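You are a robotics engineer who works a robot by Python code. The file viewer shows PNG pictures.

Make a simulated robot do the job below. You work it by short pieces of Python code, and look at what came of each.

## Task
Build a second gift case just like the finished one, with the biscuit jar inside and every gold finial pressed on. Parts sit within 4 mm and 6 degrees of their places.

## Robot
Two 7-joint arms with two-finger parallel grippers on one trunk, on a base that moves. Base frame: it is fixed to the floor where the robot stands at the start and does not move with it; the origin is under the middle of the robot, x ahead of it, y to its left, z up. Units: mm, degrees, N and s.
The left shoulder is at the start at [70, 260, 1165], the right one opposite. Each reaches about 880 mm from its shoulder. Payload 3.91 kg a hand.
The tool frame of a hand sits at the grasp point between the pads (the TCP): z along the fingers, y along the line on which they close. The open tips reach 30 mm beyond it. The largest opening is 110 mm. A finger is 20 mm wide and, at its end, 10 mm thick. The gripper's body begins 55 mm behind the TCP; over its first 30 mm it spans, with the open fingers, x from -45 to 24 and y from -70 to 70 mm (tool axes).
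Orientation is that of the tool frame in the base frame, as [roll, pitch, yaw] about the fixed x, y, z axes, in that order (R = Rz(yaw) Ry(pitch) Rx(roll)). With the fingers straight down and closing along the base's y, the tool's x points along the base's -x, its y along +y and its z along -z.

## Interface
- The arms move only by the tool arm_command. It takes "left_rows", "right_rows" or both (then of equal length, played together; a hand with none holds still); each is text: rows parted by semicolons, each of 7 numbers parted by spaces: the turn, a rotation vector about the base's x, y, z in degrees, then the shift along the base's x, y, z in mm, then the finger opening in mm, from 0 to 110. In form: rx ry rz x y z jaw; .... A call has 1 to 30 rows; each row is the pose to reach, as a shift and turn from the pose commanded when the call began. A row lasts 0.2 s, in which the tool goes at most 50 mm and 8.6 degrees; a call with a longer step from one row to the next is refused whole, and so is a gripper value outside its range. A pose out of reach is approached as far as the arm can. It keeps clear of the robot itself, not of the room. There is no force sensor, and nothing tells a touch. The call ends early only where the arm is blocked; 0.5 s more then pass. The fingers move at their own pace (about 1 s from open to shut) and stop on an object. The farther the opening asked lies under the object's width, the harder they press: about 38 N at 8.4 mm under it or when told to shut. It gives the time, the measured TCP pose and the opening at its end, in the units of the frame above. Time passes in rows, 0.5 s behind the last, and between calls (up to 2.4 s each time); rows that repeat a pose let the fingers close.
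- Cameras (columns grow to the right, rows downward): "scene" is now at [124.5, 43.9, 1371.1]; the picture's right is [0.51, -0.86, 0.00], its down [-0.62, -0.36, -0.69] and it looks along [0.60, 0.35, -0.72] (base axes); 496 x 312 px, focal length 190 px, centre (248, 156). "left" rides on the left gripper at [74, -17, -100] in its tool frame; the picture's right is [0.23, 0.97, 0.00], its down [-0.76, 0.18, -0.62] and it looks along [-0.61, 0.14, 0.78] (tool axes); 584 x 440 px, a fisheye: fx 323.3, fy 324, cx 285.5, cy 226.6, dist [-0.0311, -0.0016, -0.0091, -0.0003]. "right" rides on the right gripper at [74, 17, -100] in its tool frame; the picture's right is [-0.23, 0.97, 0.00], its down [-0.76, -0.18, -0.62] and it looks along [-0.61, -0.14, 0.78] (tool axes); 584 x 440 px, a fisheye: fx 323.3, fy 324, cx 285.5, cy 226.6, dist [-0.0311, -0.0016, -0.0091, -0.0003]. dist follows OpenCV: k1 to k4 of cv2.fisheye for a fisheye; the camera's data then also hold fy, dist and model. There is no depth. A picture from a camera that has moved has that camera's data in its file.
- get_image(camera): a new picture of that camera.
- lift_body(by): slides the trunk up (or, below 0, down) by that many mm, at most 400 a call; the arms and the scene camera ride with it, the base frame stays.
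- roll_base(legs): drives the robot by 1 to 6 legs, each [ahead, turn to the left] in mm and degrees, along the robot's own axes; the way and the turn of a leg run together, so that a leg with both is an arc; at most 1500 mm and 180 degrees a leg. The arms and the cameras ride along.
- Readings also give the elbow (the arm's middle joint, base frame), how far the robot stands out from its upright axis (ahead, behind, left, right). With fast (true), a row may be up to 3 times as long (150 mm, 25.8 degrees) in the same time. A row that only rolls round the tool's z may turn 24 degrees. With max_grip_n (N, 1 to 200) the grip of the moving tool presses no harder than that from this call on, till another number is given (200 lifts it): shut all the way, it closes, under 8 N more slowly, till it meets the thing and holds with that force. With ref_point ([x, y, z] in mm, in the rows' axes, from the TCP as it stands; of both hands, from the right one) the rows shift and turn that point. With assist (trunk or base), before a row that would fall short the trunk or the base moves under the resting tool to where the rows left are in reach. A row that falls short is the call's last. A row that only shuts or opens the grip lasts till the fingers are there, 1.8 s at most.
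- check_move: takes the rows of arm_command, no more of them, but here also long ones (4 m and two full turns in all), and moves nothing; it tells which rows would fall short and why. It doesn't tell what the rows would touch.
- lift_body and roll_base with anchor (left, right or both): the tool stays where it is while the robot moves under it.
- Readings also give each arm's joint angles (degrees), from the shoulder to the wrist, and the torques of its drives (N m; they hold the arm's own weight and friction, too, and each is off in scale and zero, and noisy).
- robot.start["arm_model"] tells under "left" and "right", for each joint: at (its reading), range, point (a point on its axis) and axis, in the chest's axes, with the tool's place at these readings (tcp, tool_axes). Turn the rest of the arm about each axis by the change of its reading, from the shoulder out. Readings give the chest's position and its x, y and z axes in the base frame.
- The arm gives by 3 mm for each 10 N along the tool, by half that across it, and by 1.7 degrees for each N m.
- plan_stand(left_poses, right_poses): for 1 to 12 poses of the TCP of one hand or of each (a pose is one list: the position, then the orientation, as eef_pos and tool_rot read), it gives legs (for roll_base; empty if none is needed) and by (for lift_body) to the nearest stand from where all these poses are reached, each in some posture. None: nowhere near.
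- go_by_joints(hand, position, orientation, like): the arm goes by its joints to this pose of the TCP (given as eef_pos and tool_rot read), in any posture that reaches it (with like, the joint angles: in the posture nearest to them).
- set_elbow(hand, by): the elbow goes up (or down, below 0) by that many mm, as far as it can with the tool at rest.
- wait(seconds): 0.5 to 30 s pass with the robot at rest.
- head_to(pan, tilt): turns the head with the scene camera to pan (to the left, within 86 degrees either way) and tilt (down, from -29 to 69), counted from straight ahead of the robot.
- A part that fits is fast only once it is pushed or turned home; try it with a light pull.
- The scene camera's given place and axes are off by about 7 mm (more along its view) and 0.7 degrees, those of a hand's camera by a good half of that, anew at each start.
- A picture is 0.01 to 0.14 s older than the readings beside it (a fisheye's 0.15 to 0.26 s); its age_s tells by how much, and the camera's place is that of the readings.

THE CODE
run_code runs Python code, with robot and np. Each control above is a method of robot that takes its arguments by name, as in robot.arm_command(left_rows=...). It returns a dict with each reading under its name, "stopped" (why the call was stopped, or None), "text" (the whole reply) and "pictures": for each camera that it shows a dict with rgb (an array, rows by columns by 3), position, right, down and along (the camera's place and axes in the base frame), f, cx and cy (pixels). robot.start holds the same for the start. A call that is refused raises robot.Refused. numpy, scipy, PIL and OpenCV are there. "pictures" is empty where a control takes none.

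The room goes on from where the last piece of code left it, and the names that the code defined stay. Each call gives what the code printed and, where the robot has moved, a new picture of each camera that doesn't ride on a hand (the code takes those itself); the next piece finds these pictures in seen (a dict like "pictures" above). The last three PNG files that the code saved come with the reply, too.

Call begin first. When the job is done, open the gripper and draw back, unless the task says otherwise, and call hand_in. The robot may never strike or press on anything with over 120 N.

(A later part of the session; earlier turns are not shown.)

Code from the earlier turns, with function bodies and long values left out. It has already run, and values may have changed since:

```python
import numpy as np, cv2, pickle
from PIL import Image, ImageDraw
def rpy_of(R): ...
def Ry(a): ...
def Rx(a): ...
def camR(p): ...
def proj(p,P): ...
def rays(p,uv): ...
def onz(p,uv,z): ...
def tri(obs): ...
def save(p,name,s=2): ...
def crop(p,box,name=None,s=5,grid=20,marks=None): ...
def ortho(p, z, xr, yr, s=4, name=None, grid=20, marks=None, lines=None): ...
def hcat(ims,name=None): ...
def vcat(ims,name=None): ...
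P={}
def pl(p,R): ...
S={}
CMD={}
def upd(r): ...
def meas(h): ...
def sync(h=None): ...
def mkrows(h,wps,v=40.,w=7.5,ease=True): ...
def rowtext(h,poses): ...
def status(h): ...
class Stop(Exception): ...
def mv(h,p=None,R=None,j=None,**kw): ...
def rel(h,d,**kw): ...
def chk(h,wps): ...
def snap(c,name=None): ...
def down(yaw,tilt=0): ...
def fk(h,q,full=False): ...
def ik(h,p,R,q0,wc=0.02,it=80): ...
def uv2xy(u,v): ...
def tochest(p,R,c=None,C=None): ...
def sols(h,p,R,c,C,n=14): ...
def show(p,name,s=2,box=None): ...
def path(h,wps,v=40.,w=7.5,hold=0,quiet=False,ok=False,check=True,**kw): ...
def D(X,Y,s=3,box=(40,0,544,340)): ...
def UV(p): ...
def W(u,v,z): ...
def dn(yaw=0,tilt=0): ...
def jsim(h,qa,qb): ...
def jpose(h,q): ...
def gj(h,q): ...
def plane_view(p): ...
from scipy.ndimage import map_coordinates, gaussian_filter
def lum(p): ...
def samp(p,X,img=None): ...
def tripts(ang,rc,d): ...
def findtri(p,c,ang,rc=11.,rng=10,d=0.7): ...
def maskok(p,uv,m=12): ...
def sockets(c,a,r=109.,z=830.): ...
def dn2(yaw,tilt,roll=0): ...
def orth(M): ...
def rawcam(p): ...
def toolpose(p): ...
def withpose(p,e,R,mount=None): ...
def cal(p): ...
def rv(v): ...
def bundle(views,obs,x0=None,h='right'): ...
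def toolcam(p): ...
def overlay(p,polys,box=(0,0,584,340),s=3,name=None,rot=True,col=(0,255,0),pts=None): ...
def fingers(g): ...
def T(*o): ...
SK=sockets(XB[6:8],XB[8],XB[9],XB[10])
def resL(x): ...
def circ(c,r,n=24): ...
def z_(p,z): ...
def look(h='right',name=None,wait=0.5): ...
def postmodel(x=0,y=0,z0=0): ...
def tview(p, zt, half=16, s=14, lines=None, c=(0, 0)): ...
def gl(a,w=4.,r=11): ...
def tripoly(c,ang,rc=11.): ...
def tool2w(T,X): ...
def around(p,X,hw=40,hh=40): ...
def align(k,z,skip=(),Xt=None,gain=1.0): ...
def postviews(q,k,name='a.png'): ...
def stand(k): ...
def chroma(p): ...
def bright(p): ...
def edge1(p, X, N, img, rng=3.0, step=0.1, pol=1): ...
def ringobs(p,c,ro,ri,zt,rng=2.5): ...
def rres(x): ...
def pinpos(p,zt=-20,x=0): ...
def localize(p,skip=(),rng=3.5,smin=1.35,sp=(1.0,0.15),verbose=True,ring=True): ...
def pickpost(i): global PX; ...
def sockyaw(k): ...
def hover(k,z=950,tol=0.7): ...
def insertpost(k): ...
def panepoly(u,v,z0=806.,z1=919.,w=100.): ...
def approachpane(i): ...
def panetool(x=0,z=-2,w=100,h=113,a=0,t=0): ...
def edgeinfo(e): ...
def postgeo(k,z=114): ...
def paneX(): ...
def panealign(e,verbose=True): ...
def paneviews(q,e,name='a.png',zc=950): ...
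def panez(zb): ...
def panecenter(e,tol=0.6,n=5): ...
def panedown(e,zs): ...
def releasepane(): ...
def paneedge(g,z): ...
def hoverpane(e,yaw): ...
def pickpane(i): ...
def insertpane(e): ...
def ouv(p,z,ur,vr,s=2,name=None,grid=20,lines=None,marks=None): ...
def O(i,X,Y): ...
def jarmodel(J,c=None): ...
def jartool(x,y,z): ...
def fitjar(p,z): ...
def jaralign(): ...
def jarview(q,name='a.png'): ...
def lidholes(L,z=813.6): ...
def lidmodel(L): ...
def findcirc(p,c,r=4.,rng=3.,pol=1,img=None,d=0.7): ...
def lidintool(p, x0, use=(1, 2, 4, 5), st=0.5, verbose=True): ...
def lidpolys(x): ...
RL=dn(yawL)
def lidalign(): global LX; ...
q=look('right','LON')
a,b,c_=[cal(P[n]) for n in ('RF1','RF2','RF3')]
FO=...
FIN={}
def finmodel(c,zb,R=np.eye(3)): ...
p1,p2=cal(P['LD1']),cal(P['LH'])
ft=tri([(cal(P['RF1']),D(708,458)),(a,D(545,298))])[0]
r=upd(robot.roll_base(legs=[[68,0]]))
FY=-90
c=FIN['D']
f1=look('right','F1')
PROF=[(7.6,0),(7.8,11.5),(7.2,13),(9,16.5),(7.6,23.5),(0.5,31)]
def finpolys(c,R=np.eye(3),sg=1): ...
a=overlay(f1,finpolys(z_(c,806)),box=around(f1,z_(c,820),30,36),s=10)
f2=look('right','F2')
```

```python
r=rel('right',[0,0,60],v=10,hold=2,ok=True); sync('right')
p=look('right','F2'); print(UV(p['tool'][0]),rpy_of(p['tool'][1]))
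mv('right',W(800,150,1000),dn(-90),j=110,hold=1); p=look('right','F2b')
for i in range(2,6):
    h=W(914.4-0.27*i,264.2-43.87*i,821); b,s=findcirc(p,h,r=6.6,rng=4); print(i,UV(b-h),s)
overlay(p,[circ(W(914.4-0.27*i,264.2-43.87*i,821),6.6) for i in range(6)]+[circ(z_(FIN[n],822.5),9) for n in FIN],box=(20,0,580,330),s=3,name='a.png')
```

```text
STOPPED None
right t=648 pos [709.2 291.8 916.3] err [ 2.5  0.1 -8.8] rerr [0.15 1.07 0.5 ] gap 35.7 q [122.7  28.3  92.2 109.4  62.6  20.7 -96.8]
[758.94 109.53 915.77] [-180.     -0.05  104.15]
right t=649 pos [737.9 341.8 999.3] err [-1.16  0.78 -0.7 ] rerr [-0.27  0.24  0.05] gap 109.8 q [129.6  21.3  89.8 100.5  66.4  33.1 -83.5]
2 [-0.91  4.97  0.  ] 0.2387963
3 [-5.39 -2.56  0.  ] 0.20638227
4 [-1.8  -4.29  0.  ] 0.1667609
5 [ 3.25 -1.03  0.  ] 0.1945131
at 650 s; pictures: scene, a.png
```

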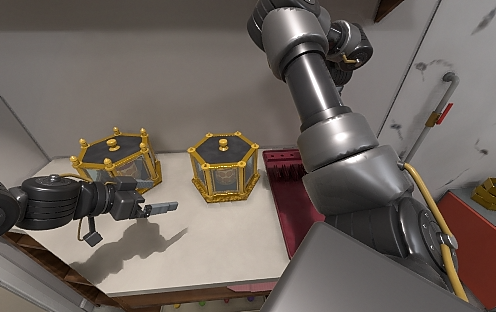

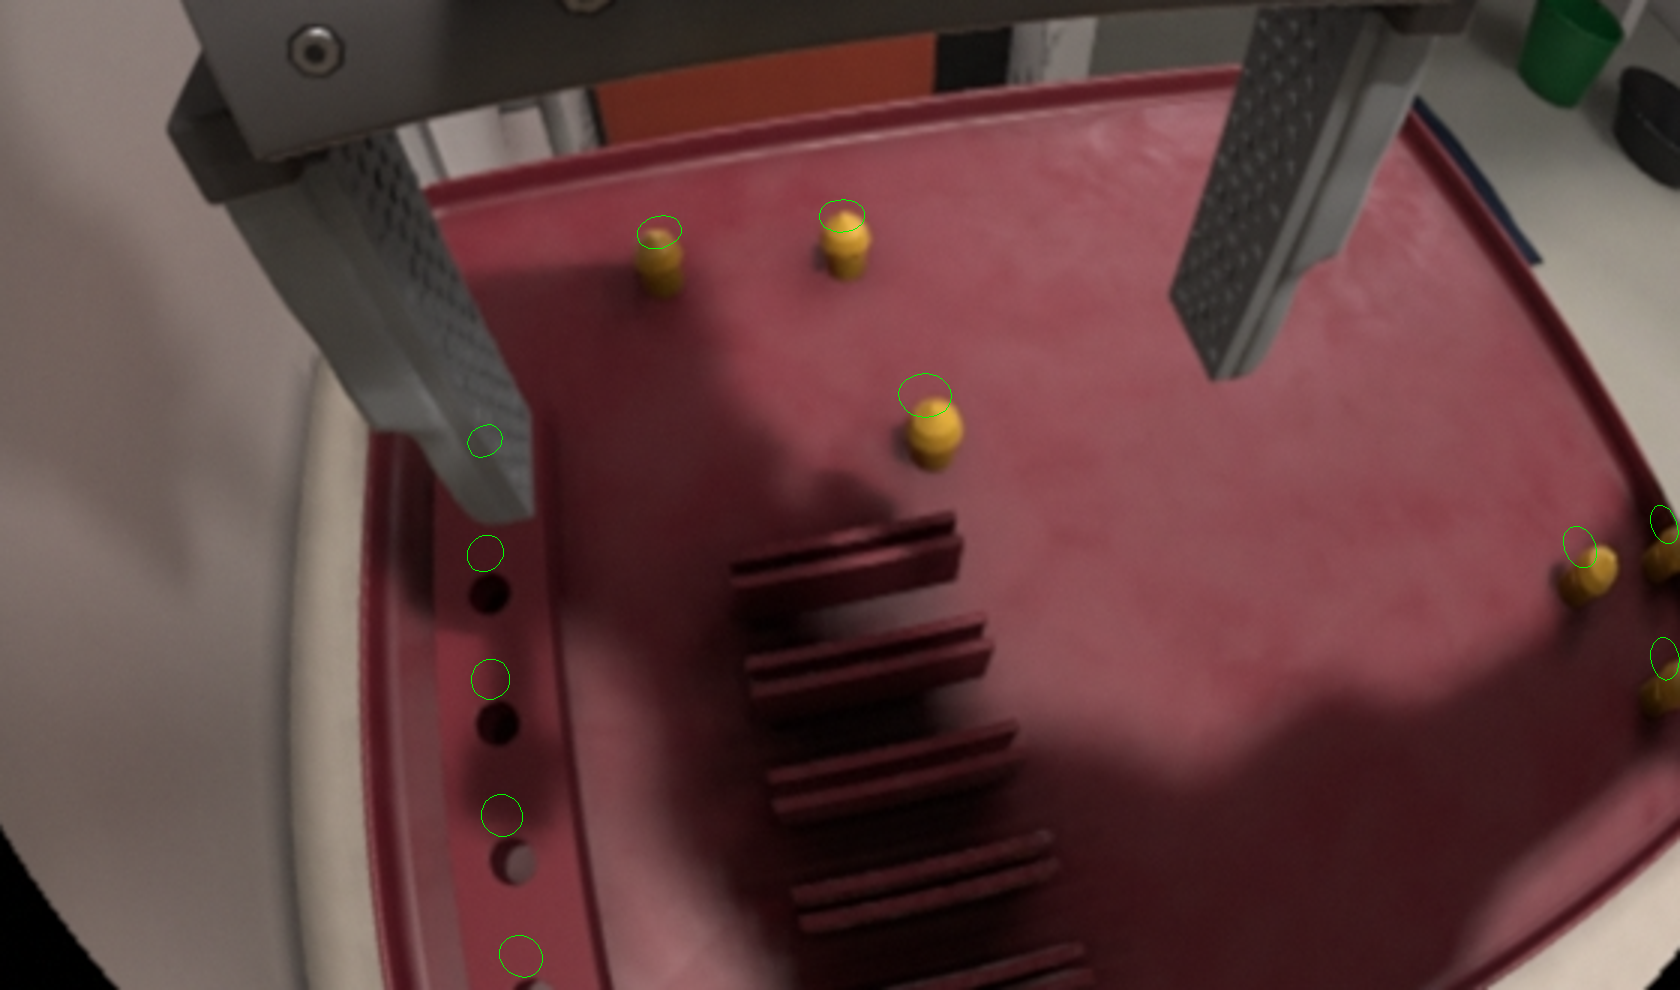

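```python
import glob,os
fs=sorted(glob.glob('/workdir/runs/start0/lib*.py')); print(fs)
for f in fs:
    if f[-4] in '56789' and len(os.path.basename(f))==7: continue
    print('#####',f); print(open(f).read()[:4200])
```

```text
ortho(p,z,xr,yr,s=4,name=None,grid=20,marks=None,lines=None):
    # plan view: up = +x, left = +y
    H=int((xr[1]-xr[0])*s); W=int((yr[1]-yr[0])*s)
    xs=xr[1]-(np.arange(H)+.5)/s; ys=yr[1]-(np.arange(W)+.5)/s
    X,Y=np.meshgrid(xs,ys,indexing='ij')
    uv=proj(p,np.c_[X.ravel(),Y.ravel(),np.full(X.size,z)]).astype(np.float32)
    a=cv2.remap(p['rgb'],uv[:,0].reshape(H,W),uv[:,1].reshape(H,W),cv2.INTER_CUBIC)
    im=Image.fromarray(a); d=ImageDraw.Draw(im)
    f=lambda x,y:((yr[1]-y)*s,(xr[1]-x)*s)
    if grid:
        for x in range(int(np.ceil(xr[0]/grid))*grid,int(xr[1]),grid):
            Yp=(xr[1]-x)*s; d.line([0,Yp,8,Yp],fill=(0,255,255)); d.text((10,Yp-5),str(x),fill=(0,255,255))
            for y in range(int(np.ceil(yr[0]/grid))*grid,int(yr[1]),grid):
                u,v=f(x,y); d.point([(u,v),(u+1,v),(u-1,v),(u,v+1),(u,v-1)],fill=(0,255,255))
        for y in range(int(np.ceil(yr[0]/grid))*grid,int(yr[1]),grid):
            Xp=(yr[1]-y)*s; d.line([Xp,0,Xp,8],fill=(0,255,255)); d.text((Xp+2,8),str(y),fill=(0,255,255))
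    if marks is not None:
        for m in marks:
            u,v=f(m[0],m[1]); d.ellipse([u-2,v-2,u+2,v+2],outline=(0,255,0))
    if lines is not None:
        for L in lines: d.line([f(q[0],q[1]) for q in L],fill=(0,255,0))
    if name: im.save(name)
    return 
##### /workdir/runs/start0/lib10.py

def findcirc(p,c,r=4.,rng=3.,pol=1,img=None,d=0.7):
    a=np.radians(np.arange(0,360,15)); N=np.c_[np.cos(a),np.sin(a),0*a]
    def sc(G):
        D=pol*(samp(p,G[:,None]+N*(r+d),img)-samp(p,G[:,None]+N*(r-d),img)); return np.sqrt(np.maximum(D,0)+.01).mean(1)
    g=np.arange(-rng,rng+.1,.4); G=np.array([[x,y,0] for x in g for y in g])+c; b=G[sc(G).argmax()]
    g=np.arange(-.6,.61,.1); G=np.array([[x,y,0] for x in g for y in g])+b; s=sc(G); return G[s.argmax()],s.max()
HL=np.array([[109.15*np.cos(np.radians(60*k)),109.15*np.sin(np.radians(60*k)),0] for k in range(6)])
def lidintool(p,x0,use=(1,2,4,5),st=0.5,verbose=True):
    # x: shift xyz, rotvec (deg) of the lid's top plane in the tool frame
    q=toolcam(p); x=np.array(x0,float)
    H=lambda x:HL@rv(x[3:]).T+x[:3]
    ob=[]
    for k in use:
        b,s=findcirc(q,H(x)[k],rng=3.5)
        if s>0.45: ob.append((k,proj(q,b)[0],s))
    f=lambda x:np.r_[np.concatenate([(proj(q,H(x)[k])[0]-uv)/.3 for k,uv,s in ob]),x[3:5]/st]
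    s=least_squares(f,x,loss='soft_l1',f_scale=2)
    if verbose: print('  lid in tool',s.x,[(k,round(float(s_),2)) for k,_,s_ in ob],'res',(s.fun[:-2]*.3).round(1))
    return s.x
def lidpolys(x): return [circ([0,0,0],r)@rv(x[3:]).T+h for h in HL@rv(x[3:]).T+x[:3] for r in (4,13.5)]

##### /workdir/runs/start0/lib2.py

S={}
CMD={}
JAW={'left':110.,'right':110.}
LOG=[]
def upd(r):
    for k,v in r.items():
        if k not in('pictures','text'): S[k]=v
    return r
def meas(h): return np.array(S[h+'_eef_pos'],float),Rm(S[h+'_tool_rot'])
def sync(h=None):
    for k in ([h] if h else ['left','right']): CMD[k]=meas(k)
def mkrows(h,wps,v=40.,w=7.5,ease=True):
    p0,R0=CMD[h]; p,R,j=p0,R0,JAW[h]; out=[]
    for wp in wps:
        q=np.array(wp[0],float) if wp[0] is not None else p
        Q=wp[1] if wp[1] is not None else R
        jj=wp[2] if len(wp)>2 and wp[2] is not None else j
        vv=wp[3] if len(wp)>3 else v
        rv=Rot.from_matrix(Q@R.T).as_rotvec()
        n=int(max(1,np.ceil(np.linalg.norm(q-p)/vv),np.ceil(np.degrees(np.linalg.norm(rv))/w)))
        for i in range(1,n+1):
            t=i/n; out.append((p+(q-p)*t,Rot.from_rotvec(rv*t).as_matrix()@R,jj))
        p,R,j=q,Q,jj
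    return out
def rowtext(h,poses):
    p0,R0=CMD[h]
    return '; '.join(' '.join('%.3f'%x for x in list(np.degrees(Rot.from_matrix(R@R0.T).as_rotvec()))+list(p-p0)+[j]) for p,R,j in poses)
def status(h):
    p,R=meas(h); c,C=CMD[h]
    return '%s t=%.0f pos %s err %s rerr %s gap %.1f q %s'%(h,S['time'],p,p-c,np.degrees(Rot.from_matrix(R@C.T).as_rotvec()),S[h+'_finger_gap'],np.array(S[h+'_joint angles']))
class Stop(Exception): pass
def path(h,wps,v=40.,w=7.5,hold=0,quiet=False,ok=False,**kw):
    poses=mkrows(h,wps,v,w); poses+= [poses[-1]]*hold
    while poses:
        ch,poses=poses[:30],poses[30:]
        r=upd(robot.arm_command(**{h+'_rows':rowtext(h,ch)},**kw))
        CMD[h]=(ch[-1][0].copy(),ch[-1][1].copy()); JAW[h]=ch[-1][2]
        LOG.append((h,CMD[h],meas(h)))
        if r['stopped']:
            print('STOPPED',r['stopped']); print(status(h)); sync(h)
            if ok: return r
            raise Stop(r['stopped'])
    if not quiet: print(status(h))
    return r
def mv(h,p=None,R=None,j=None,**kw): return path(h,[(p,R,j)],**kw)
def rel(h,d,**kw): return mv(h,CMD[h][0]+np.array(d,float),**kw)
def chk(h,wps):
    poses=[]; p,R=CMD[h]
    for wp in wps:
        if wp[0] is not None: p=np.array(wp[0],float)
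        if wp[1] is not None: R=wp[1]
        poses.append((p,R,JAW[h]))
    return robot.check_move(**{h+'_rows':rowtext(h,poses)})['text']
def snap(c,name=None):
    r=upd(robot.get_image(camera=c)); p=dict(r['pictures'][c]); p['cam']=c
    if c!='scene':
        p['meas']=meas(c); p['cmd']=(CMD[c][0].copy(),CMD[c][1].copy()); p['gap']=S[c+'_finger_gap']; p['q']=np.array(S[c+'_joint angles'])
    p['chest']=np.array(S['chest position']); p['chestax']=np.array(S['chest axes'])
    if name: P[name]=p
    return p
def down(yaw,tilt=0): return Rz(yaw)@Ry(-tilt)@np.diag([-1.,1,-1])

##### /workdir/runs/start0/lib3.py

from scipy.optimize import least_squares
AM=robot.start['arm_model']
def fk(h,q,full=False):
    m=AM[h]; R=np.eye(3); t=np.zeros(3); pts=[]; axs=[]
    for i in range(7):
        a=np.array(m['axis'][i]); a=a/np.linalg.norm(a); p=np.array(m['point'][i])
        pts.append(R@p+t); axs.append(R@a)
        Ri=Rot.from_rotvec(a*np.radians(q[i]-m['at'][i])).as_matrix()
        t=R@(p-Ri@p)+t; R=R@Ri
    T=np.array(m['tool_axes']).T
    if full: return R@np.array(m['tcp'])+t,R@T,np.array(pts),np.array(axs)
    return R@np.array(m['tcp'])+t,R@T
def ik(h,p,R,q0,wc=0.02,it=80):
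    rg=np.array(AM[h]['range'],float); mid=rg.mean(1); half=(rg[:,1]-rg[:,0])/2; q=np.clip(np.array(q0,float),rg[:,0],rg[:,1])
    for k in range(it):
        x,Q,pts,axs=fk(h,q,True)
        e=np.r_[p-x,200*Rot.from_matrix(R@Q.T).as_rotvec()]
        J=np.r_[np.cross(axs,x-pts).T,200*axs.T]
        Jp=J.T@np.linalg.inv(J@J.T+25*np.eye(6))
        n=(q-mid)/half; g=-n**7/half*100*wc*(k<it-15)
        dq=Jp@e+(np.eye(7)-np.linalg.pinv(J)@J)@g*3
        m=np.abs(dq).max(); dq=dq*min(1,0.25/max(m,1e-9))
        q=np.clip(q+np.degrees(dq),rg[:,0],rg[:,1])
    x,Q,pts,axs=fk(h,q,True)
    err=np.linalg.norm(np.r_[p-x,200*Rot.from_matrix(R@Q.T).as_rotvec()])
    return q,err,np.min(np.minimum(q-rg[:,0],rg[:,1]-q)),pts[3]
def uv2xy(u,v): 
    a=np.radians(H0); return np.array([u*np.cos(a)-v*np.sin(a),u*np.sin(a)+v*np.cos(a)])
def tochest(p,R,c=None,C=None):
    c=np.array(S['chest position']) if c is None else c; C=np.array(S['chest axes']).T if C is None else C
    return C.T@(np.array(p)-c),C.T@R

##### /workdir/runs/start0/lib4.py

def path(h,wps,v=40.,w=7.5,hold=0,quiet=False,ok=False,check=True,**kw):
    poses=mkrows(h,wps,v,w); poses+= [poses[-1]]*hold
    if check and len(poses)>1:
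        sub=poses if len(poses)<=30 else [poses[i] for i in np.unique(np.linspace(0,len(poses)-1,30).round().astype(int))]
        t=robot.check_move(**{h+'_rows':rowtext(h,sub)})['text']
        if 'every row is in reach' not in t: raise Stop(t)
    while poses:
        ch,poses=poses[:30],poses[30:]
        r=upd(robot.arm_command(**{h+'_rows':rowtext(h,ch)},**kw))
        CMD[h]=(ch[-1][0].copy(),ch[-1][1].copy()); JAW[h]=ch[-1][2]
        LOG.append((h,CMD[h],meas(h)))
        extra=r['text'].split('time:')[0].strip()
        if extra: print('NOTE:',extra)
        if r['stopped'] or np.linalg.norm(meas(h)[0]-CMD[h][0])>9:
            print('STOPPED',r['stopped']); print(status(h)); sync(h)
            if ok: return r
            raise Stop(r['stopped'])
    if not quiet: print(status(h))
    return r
at 650 s; pictures: none, as the robot has not moved
```

```python
print(status('right')); print(status('left')); print(UV(CMD['right'][0]),UV(CMD['left'][0]))
sh=W(-2,14,0)
p=look('right','f0'); pl=look('left','f0l',wait=0)
polys=sum([finpolys(z_(FIN[k]+sh,806)) for k in 'DEF'],[])
overlay(p,polys,(0,0,584,440),2,'a.png')
overlay(pl,[circ(z_(SK[k],949),4) for k in range(6)]+[circ(z_(SK[k],960),1) for k in range(6)],(0,0,584,440),2,'b.png')
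```

```text
right t=650 pos [737.8 341.8 999.2] err [-1.26  0.78 -0.8 ] rerr [-0.27  0.24  0.05] gap 109.8 q [129.6  21.3  89.8 100.5  66.4  33.  -83.5]
left t=650 pos [424.2 787.9 945.3] err [ 0.9  2.1 -1.7] rerr [0.05 0.2  0.22] gap 110.1 q [ 87.3   6.  -84.   88.4 -42.1   5.   82.9]
[ 800.  150. 1000.] [602.55 658.48 947.  ]
at 650 s; pictures: scene, a.png, b.png
```

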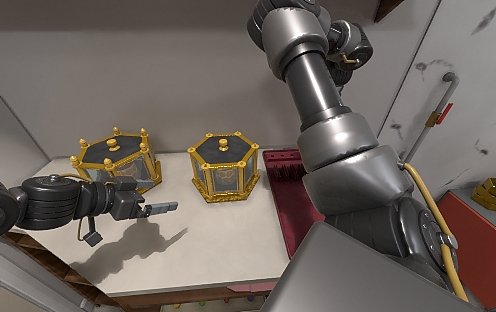

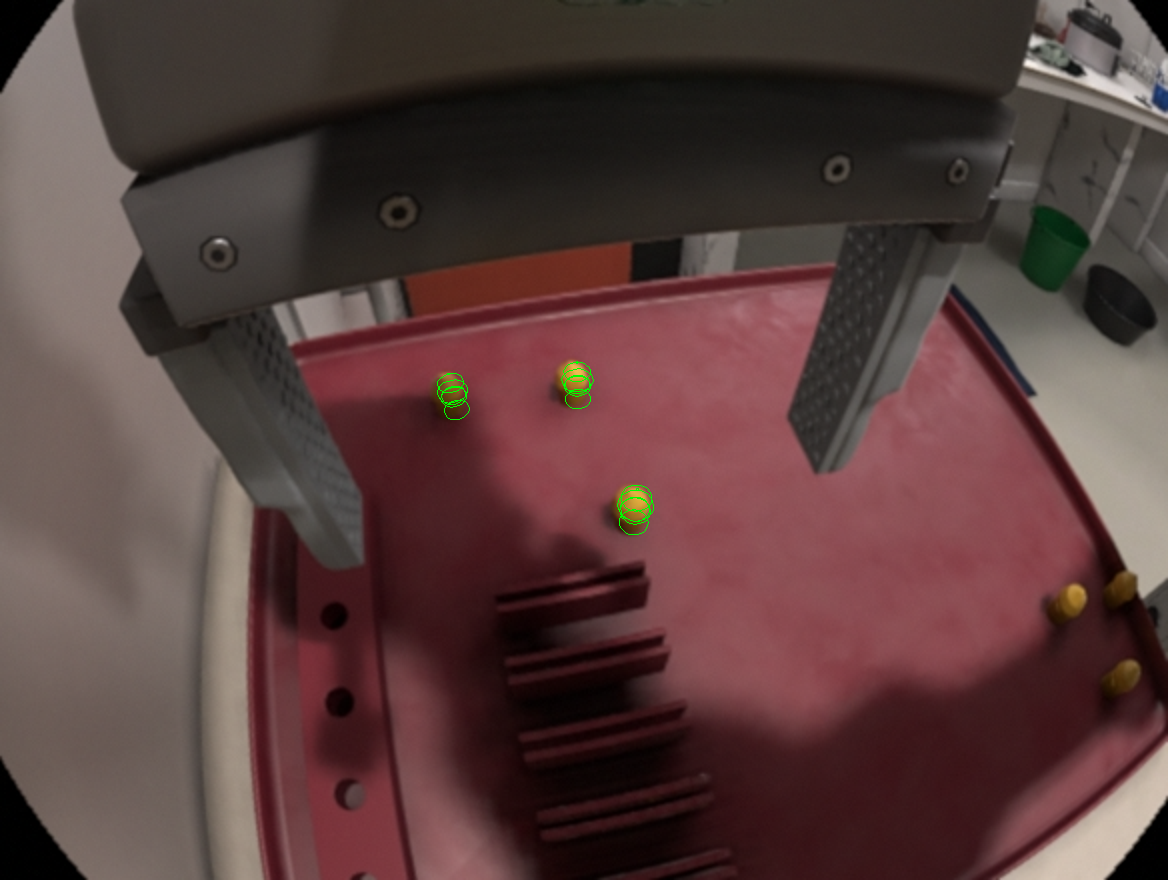

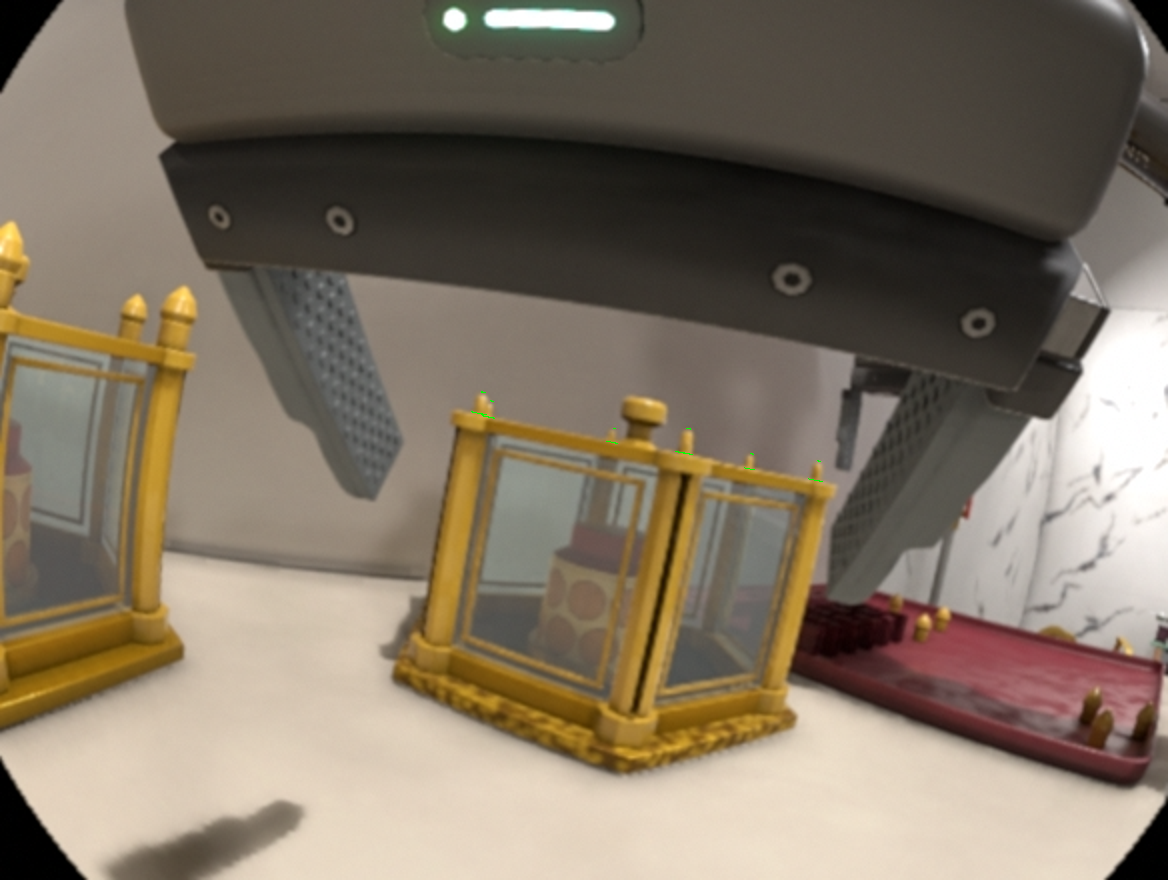

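```python
for k in FIN: FIN[k]=z_(FIN[k]+sh,806)
src='''
def gold(p):
    if 'gld' not in p:
        a=gaussian_filter(p['rgb'].astype(np.float32),(0.5,0.5,0)); p['gld']=(a[...,1]-a[...,2])/(a[...,1]+a[...,2]+20)
    return p['gld']
def silh(p,c,R=np.eye(3),sg=1,prof=None):
    # outline (pixels) of the finial: union of hulls of neighbouring circles
    prof=PROF if prof is None else prof
    C=[proj(p,circ([0,0,sg*z],r)@R.T+c) for r,z in prof]
    lo=np.floor(np.min([q.min(0) for q in C],0))-3; hi=np.ceil(np.max([q.max(0) for q in C],0))+3; s=8
    m=np.zeros((int((hi[1]-lo[1])*s),int((hi[0]-lo[0])*s)),np.uint8)
    for a,b in zip(C[:-1],C[1:]):
        cv2.fillConvexPoly(m,cv2.convexHull(np.round((np.r_[a,b]-lo)*s).astype(np.int32)),1)
    ct=max(cv2.findContours(m,cv2.RETR_EXTERNAL,cv2.CHAIN_APPROX_NONE)[0],key=len)[:,0].astype(float)
    from scipy.ndimage import gaussian_filter1d
    ct=gaussian_filter1d(ct,5,axis=0,mode='wrap'); t=np.roll(ct,-3,0)-np.roll(ct,3,0); n=np.c_[t[:,1],-t[:,0]]; n/=np.linalg.norm(n,axis=1)[:,None]+1e-9
    if ((ct-ct.mean(0))*n).sum()<0: n=-n
    return ct[::6]/s+lo,n[::6]
def findfin(p,c,rng=8,img=None,d=1.2,R=np.eye(3),sg=1):
    img=gold(p) if img is None else img
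    c=np.array(c,float)
    for r_,st in ((rng,.5),(1.,.1)):
        ct,n=silh(p,c,R,sg); g=np.arange(-r_,r_+.01,st); G=np.array([[x,y,0] for x in g for y in g]); m=c+sg*15*R[:,2]
        D=proj(p,m+G)-proj(p,m); f=lambda X:map_coordinates(img,[X[...,1],X[...,0]],order=1,mode='nearest')
        s=np.sqrt(np.maximum(f(ct-n*d+D[:,None])-f(ct+n*d+D[:,None]),0)+.005).mean(1); c=c+G[s.argmax()]
    return c,s.max()
def silov(p,cs,box,s=6,R=np.eye(3),sg=1,polys=[]):
    im=overlay(p,polys,box,s,rot=False,col=(0,255,255)); d=ImageDraw.Draw(im)
    for c in cs:
        for X,Y in (silh(p,c,R,sg)[0][::2]-np.array(box[:2])+.5)*s: d.ellipse([X-1,Y-1,X+1,Y+1],fill=(0,255,0))
    return im.rotate(180)
'''
open('lib11.py','w').write(src); exec(src)
ps=[p]
mv('right',W(805,10,920),dn(-90),hold=1); ps.append(look('right','f1'))
mv('right',W(805,-10,920),dn(-160),hold=1); ps.append(look('right','f2'))
ims=[]
for q in ps:
    row=[]
    for k in 'DEF':
        c,s=findfin(q,FIN[k]); print(k,UV(c),round(s,2)); row.append(silov(q,[c],around(q,c+[0,0,15],30,30),5))
    ims.append(hcat(row))
vcat(ims).save('a.png')
```

```text
right t=652 pos [778.8 208.5 918.1] err [ 0.67  2.01 -1.9 ] rerr [-0.27  0.24  0.05] gap 109.8 q [128.6  43.5  89.8  86.   63.1  28.9 -91.2]
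right t=655 pos [782.1 189.  920. ] err [-0.92  1.91  0.  ] rerr [ 0.16  0.47 -0.35] gap 109.8 q [141.5  45.7  94.   85.6  46.3  36.6 -29. ]
D [758.75  71.33 806.  ] 0.51
E [770.44 -18.93 806.  ] 0.52
F [843.51 -25.33 806.  ] 0.5
D [759.24  70.8  806.  ] 0.46
E [771.27 -19.34 806.  ] 0.46
F [843.48 -27.07 806.  ] 0.49
D [759.45  70.02 806.  ] 0.47
E [771.44 -19.9  806.  ] 0.48
F [843.58 -27.92 806.  ] 0.46
at 655 s; pictures: scene, a.png
```

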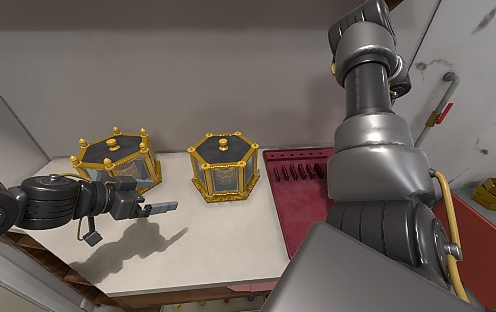

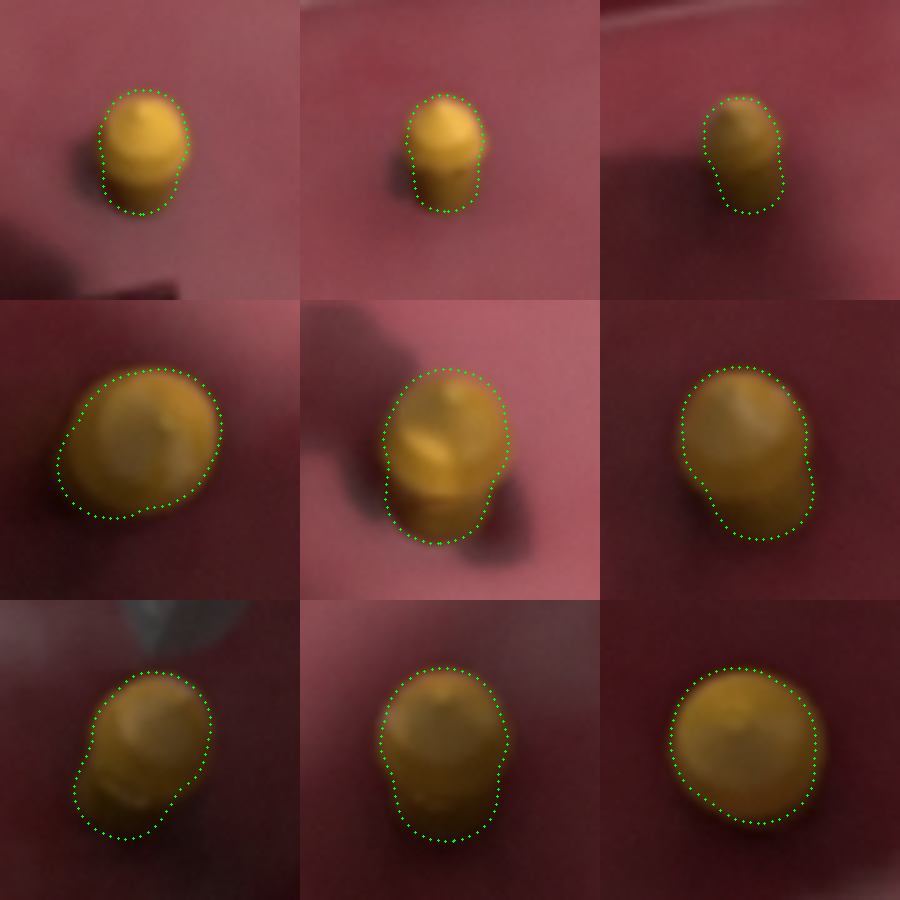

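```python
FIN['D']=W(759.3,70.5,806); FIN['E']=W(771.2,-19.5,806); FIN['F']=W(843.5,-27.3,806)
src='''
def tofin(k,yaw,z=840.):
    R=dn(yaw); c0=CMD['right'][0]
    path('right',[(z_(FIN[k],max(c0[2],900)),R,38),(z_(FIN[k],885),R,38,25)],hold=1,quiet=True)
    p=look('right'); c,s=findfin(p,FIN[k],rng=5); d=c-p['tool'][0]; print('  above',UV(c),round(s,2),'d',UV(d)); assert s>.35 and np.hypot(*d[:2])<6
    mv('right',z_(CMD['right'][0]+d*.6,z+2),v=12,hold=1,quiet=True)
    for it in range(5):
        p=look('right'); c,s=findfin(p,c,rng=3); d=z_(c,z)-p['tool'][0]; dt=R.T@d; print('  low',UV(c),round(s,2),'d(tool)',dt)
        if abs(dt[1])<.5 and abs(dt[0])<1. and abs(dt[2])<1.: break
        assert np.abs(d).max()<5
        rel('right',d*.65,hold=1,quiet=True)
    FIN[k]=c
    return p
'''
open('lib12.py','w').write(src); exec(src)
p=tofin('F',-90)
silov(p,[FIN['F']],around(p,FIN['F']+[0,0,15],90,70),5).save('a.png')
```

```text
above [843.98 -27.83 806.  ] 0.48 d [ -0.06  -1.47 -76.23]
  low [843.94 -26.79 806.  ] 0.44 d(tool) [0.59 0.65 1.09]
  low [843.99 -27.01 806.  ] 0.44 d(tool) [-0.1   0.25  0.76]
at 661 s; pictures: scene, a.png
```

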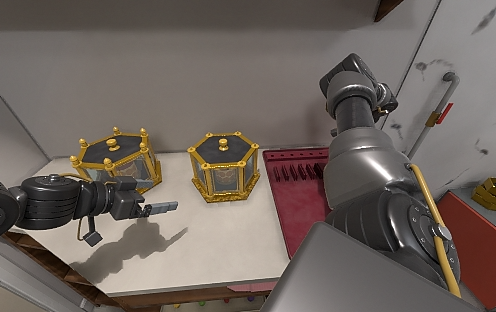

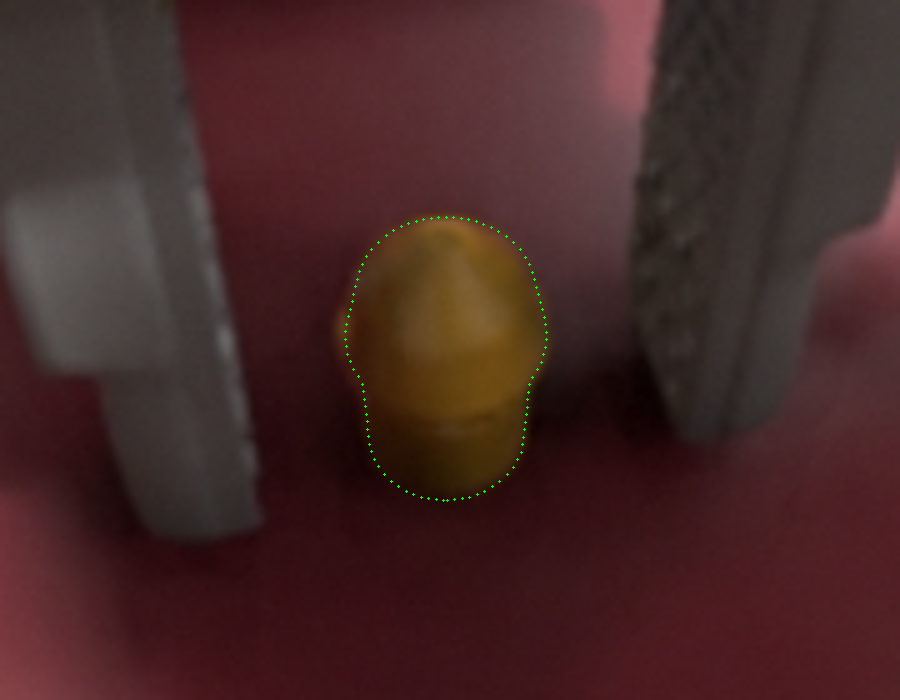

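```python
p0=p
FX0=p0['tool'][1].T@(FIN['F']-p0['tool'][0]); print('before',FX0)
mv('right',None,None,j=24,hold=1,quiet=True,max_grip_n=200)
mv('right',None,None,j=0,hold=1)
g=look('right','fg'); 
rel('right',[0,0,15],v=5,quiet=True); mv('right',z_(CMD['right'][0],900),v=20,hold=1)
h=look('right','fh'); q=toolcam(h)
c,s=findfin(q,[FX0[0],0,FX0[2]],rng=2,sg=-1); print(c,s,h['gap'])
box=around(q,[0,0,20],50,50)
hcat([silov(toolcam(g),[np.array([FX0[0],0,FX0[2]])],box,7,sg=-1),silov(q,[c],box,7,sg=-1)]).save('a.png')
```

```text
before [ 0.06  0.38 34.76]
right t=663 pos [826.1 180.5 839.6] err [ 1.02  1.16 -1.69] rerr [-0.24  0.15 -0.15] gap 17.0 q [120.6  56.2 101.8  67.6  59.7  29.4 -84.4]
right t=666 pos [824.3 182.  899.6] err [-0.78  2.66 -0.4 ] rerr [-0.24  0.15 -0.15] gap 17.0 q [130.   53.1  93.7  68.2  62.4  34.9 -83.7]
[-1.24 -0.2  34.76] 0.33787268 17.0
at 666 s; pictures: scene, a.png
```

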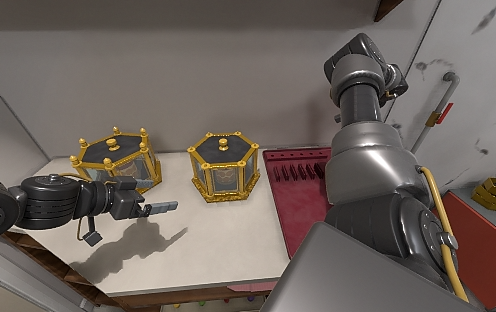

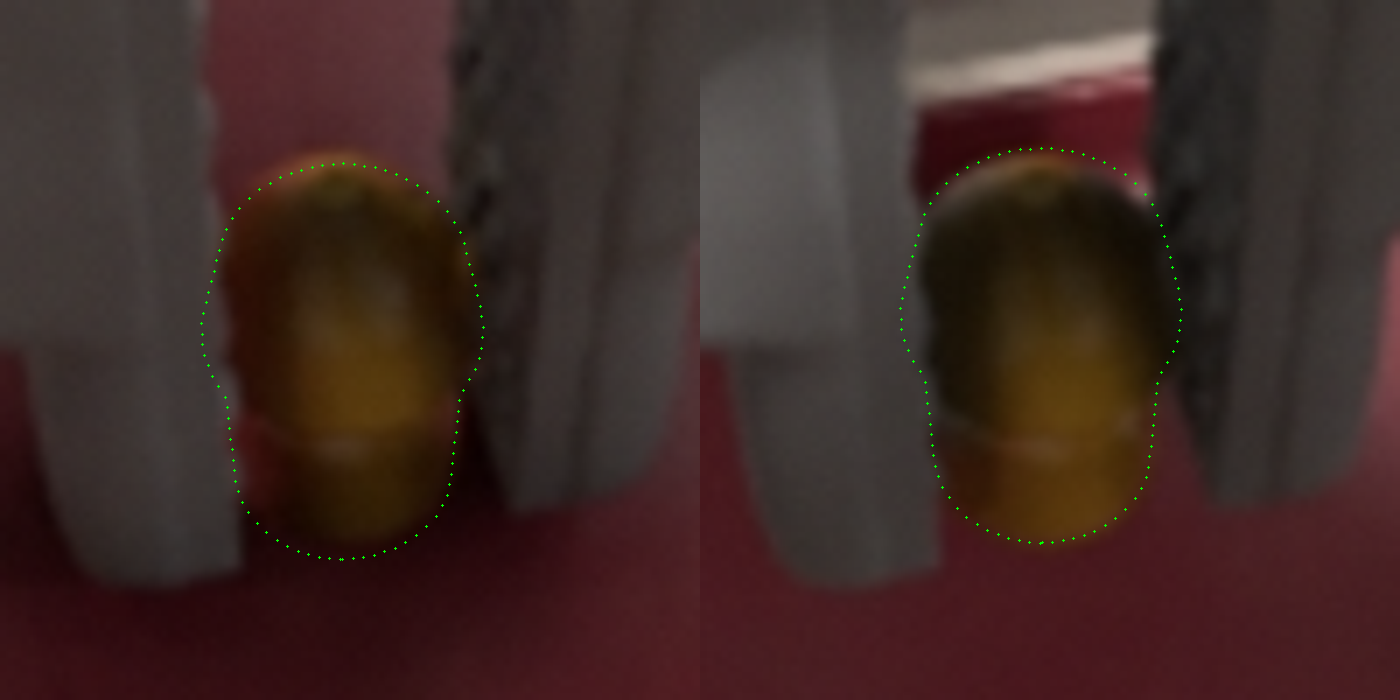

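```python
FX=np.array([0,0,33.8])
mv('right',z_(CMD['right'][0],1040),hold=0,quiet=True)
print(chk('right',[(z_(SK[1],1040),dn(-25)),(z_(SK[1],975),dn(-25))]))
print(chk('right',[(z_(SK[0],1040),dn(-25)),(z_(SK[0],975),dn(-25))]))
path('right',[(W(850,300,1050),dn(-45),None),(z_(SK[0],1040),dn(-25),None)],hold=1)
rel('left',[0,0,25],hold=1)
p=look('right','h0'); pl=look('left',wait=0)
pol=[circ(z_(SK[k],949),r) for k in range(6) for r in (4,13.5)]
overlay(p,pol,(92,0,492,330),3,'a.png',pts=np.array([z_(SK[k],960) for k in range(6)]))
overlay(pl,[],(60,100,460,330),3,'b.png',pts=np.array([z_(SK[k],960) for k in range(6)]+[tool2w(p['tool'],FX)[0]]))
```

```text
every row is in reach
every row is in reach
right t=671 pos [ 766.1  636.  1041.4] err [-0.18  1.14  1.4 ] rerr [ 0.04 -0.31 -0.05] gap 17.0 q [128.1  12.2 121.3  64.9  70.   50.  -95. ]
left t=672 pos [422.9 785.6 969.2] err [-0.4 -0.2 -2.8] rerr [-0.1   0.18  0.06] gap 110.1 q [ 89.6   5.9 -82.2  88.7 -44.1   6.   85.1]
at 672 s; pictures: scene, a.png, b.png
```

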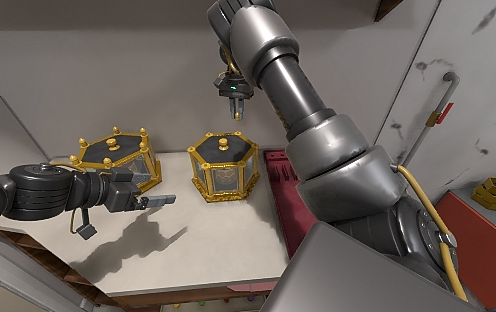

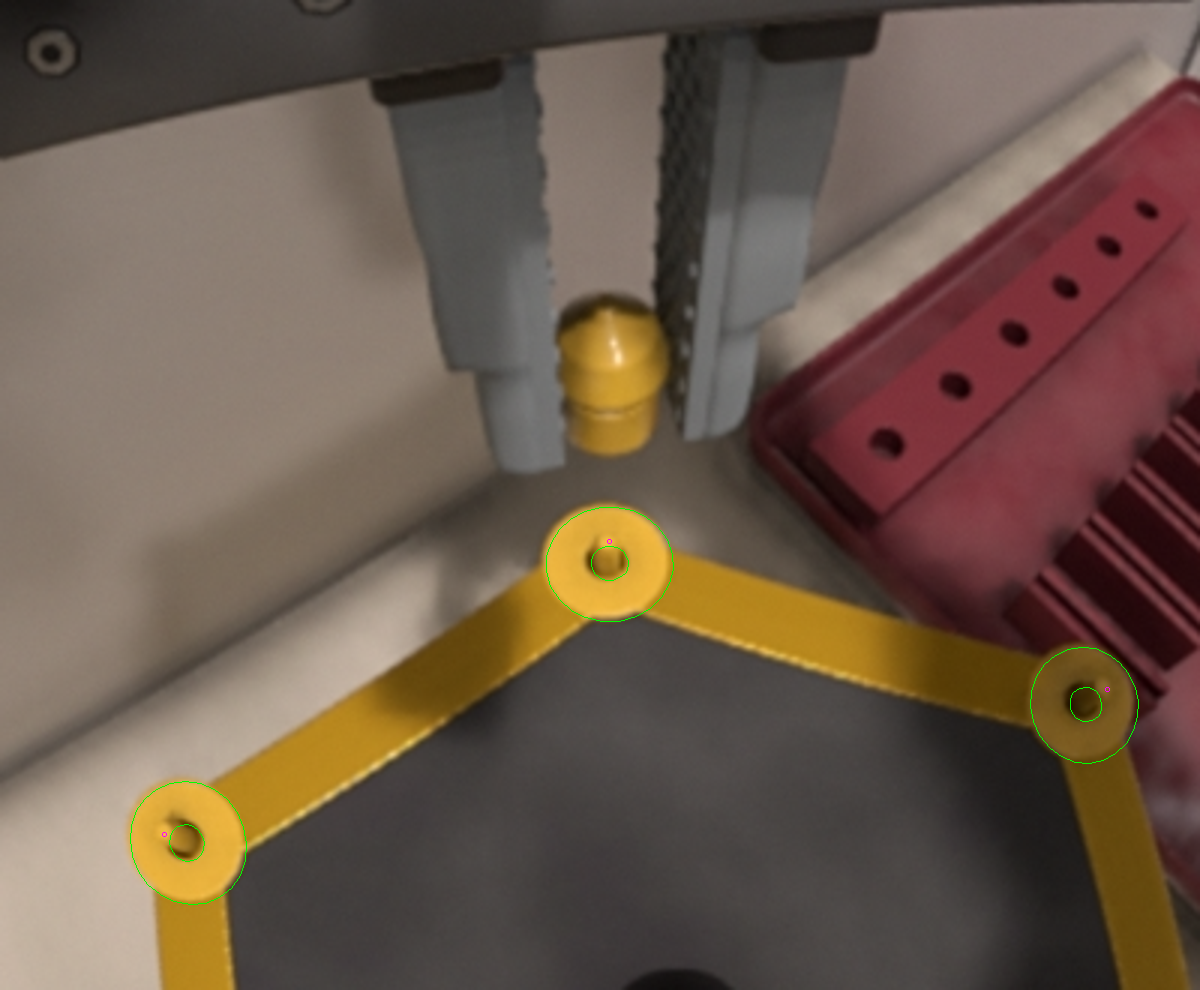

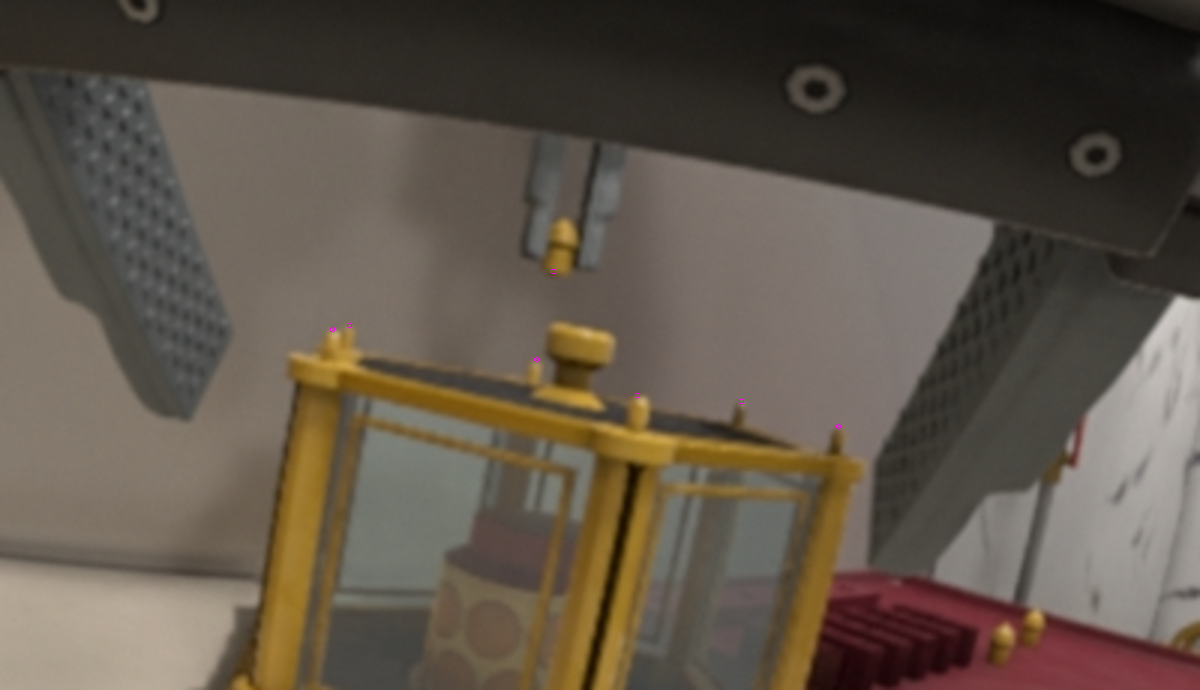

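```python
mv('right',z_(CMD['right'][0],1012),v=10,hold=1)
p=look('right','h1'); 
def bossd(p,k,verbose=True):
    b,s=findcirc(p,z_(SK[k],949),r=13.5,rng=3,pol=-1,img=chroma(p),d=.8)
    return b,s
b,s=bossd(p,0); print(UV(b-SK[0]),s)
e,R=p['tool']; F=tool2w(p['tool'],FX)[0]; print('finial bottom',UV(F),'d',R.T@(b-F))
box=around(p,z_(SK[0],968),45,55)
pol=[circ(b,13.5),circ(b,4),circ(z_(b,955),2.5)]
hcat([overlay(p,[],box,8),overlay(p,pol+[circ([0,0,0],7.6)@R.T+F],box,8,pts=np.array([z_(b,960)]))]).save('a.png')
```

```text
right t=673 pos [ 765.5  634.2 1011.2] err [-0.78 -0.66 -0.8 ] rerr [-0.06 -0.29 -0.05] gap 17.0 q [125.4  10.9 120.9  68.5  66.9  45.8 -98.8]
[ -0.12  -0.07 121.58] 0.2834725
finial bottom [897.87 428.07 977.39] d [-0.01  0.18 28.39]
at 674 s; pictures: scene, a.png
```

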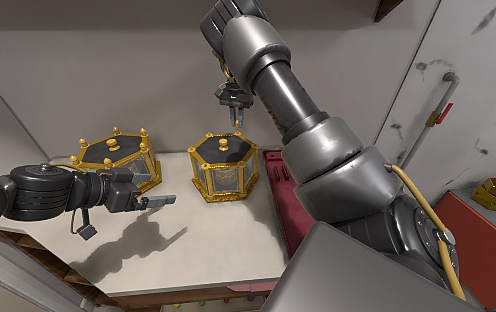

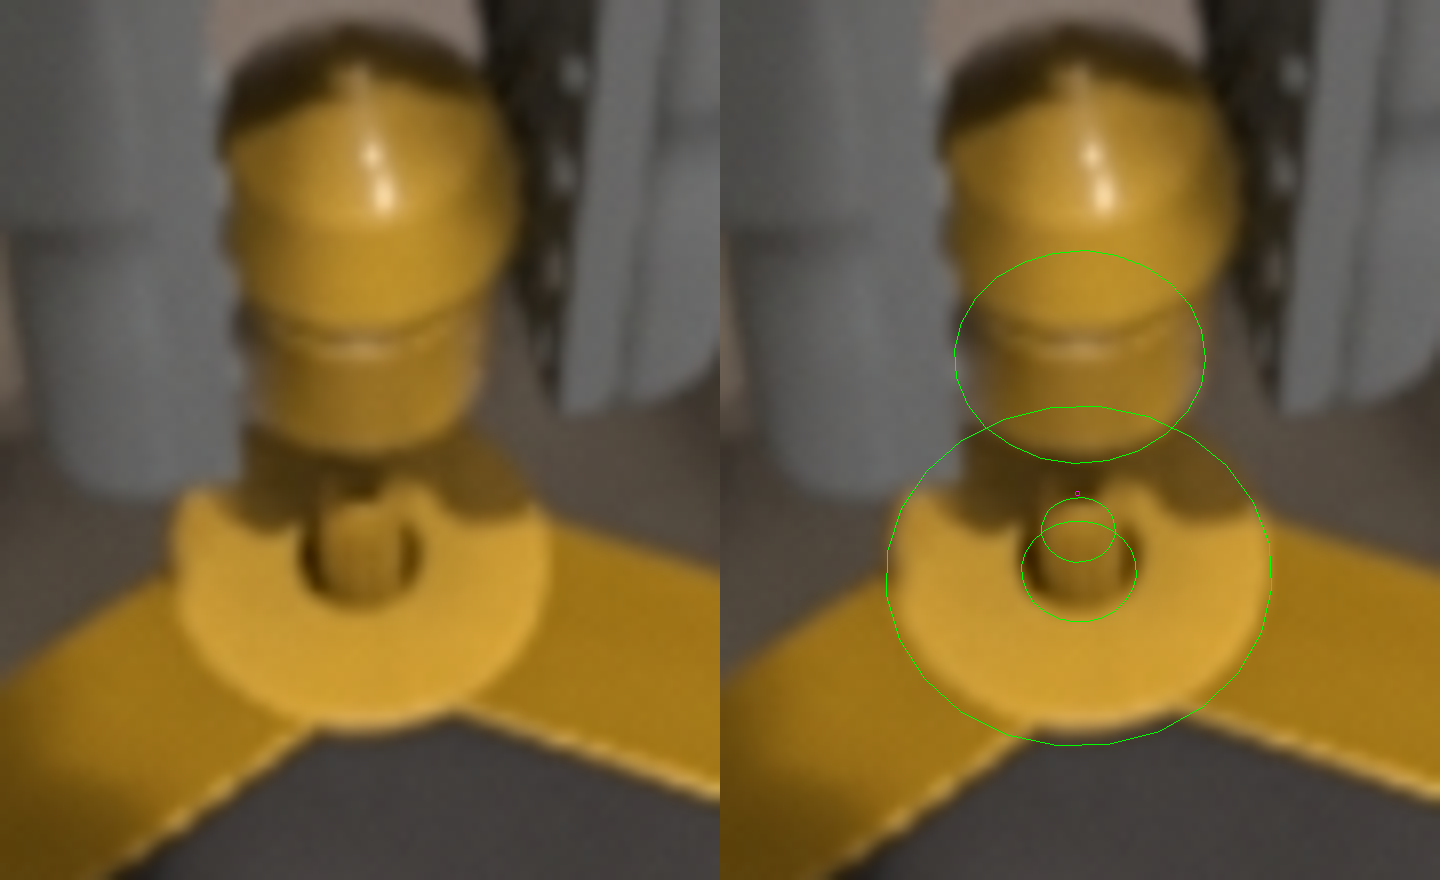

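```python
def bossd(p,k,c=None):
    a=np.radians(np.arange(0,360,10)); N=np.c_[np.cos(a),np.sin(a),0*a]; c=z_(SK[k],949) if c is None else c
    dirc=(p['position']-c)*[1,1,0]; dirc/=np.linalg.norm(dirc); N=N[N@dirc>-0.2]
    def sc(G):
        s1=np.sqrt(np.maximum(samp(p,G[:,None]+N*4.7)-samp(p,G[:,None]+N*3.3),0)+.01).mean(1)
        s2=np.sqrt(np.maximum(samp(p,G[:,None]+N*12.7)-samp(p,G[:,None]+N*14.1),0)+.01).mean(1)
        return s1,s2
    g=np.arange(-3.5,3.51,.1); G=np.array([[x,y,0] for x in g for y in g])+c; s1,s2=sc(G)
    return G[(s1+s2).argmax()],(s1+s2).max(),G[s1.argmax()],G[s2.argmax()]
b,s,b1,b2=bossd(p,0); print(UV(b-SK[0]),s,UV(b1-SK[0]),UV(b2-SK[0]),R.T@(b-F))
d=(b-F)*[1,1,0]
mv('right',z_(CMD['right'][0]+d*.5,998),v=5,hold=1)
def seeon(k,FX,name='a.png'):
    p=look('right'); pl=look('left',wait=0); b,s,b1,b2=bossd(p,k); e,R=p['tool']; F=tool2w(p['tool'],FX)[0]
    print('  bottom',UV(F),'boss',UV(b-SK[k])[:2],round(s,2),'d(tool)',R.T@(b-F),R.T@(b1-F),'gap',p['gap'])
    box=around(p,z_(SK[k],962),42,50); pol=[circ(b,13.5),circ(b,4),circ([0,0,0],7.6)@R.T+F]
    if name: hcat([overlay(p,[],box,7),overlay(p,pol,box,7),overlay(pl,[],around(pl,z_(SK[k],965),30,35),10)]).save(name)
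    return p,(b-F)*[1,1,0]
p,d=seeon(0,FX)
```

```text
[  0.56  -0.66 121.58] 1.2361646 [  0.46  -0.63 121.58] [  0.53  -0.75 121.58] [-0.87 -0.06 28.39]
right t=675 pos [766.8 636.1 998.5] err [0.02 1.35 0.5 ] rerr [-0.06 -0.29 -0.05] gap 17.0 q [124.   10.7 120.6  69.2  66.5  43.9 -99.6]
  bottom [898.66 428.63 964.41] boss [ 0.56 -0.24] 1.2 d(tool) [-0.3  -0.5  15.41] [-0.3  -0.5  15.41] gap 17.0
at 675 s; pictures: scene, a.png
```

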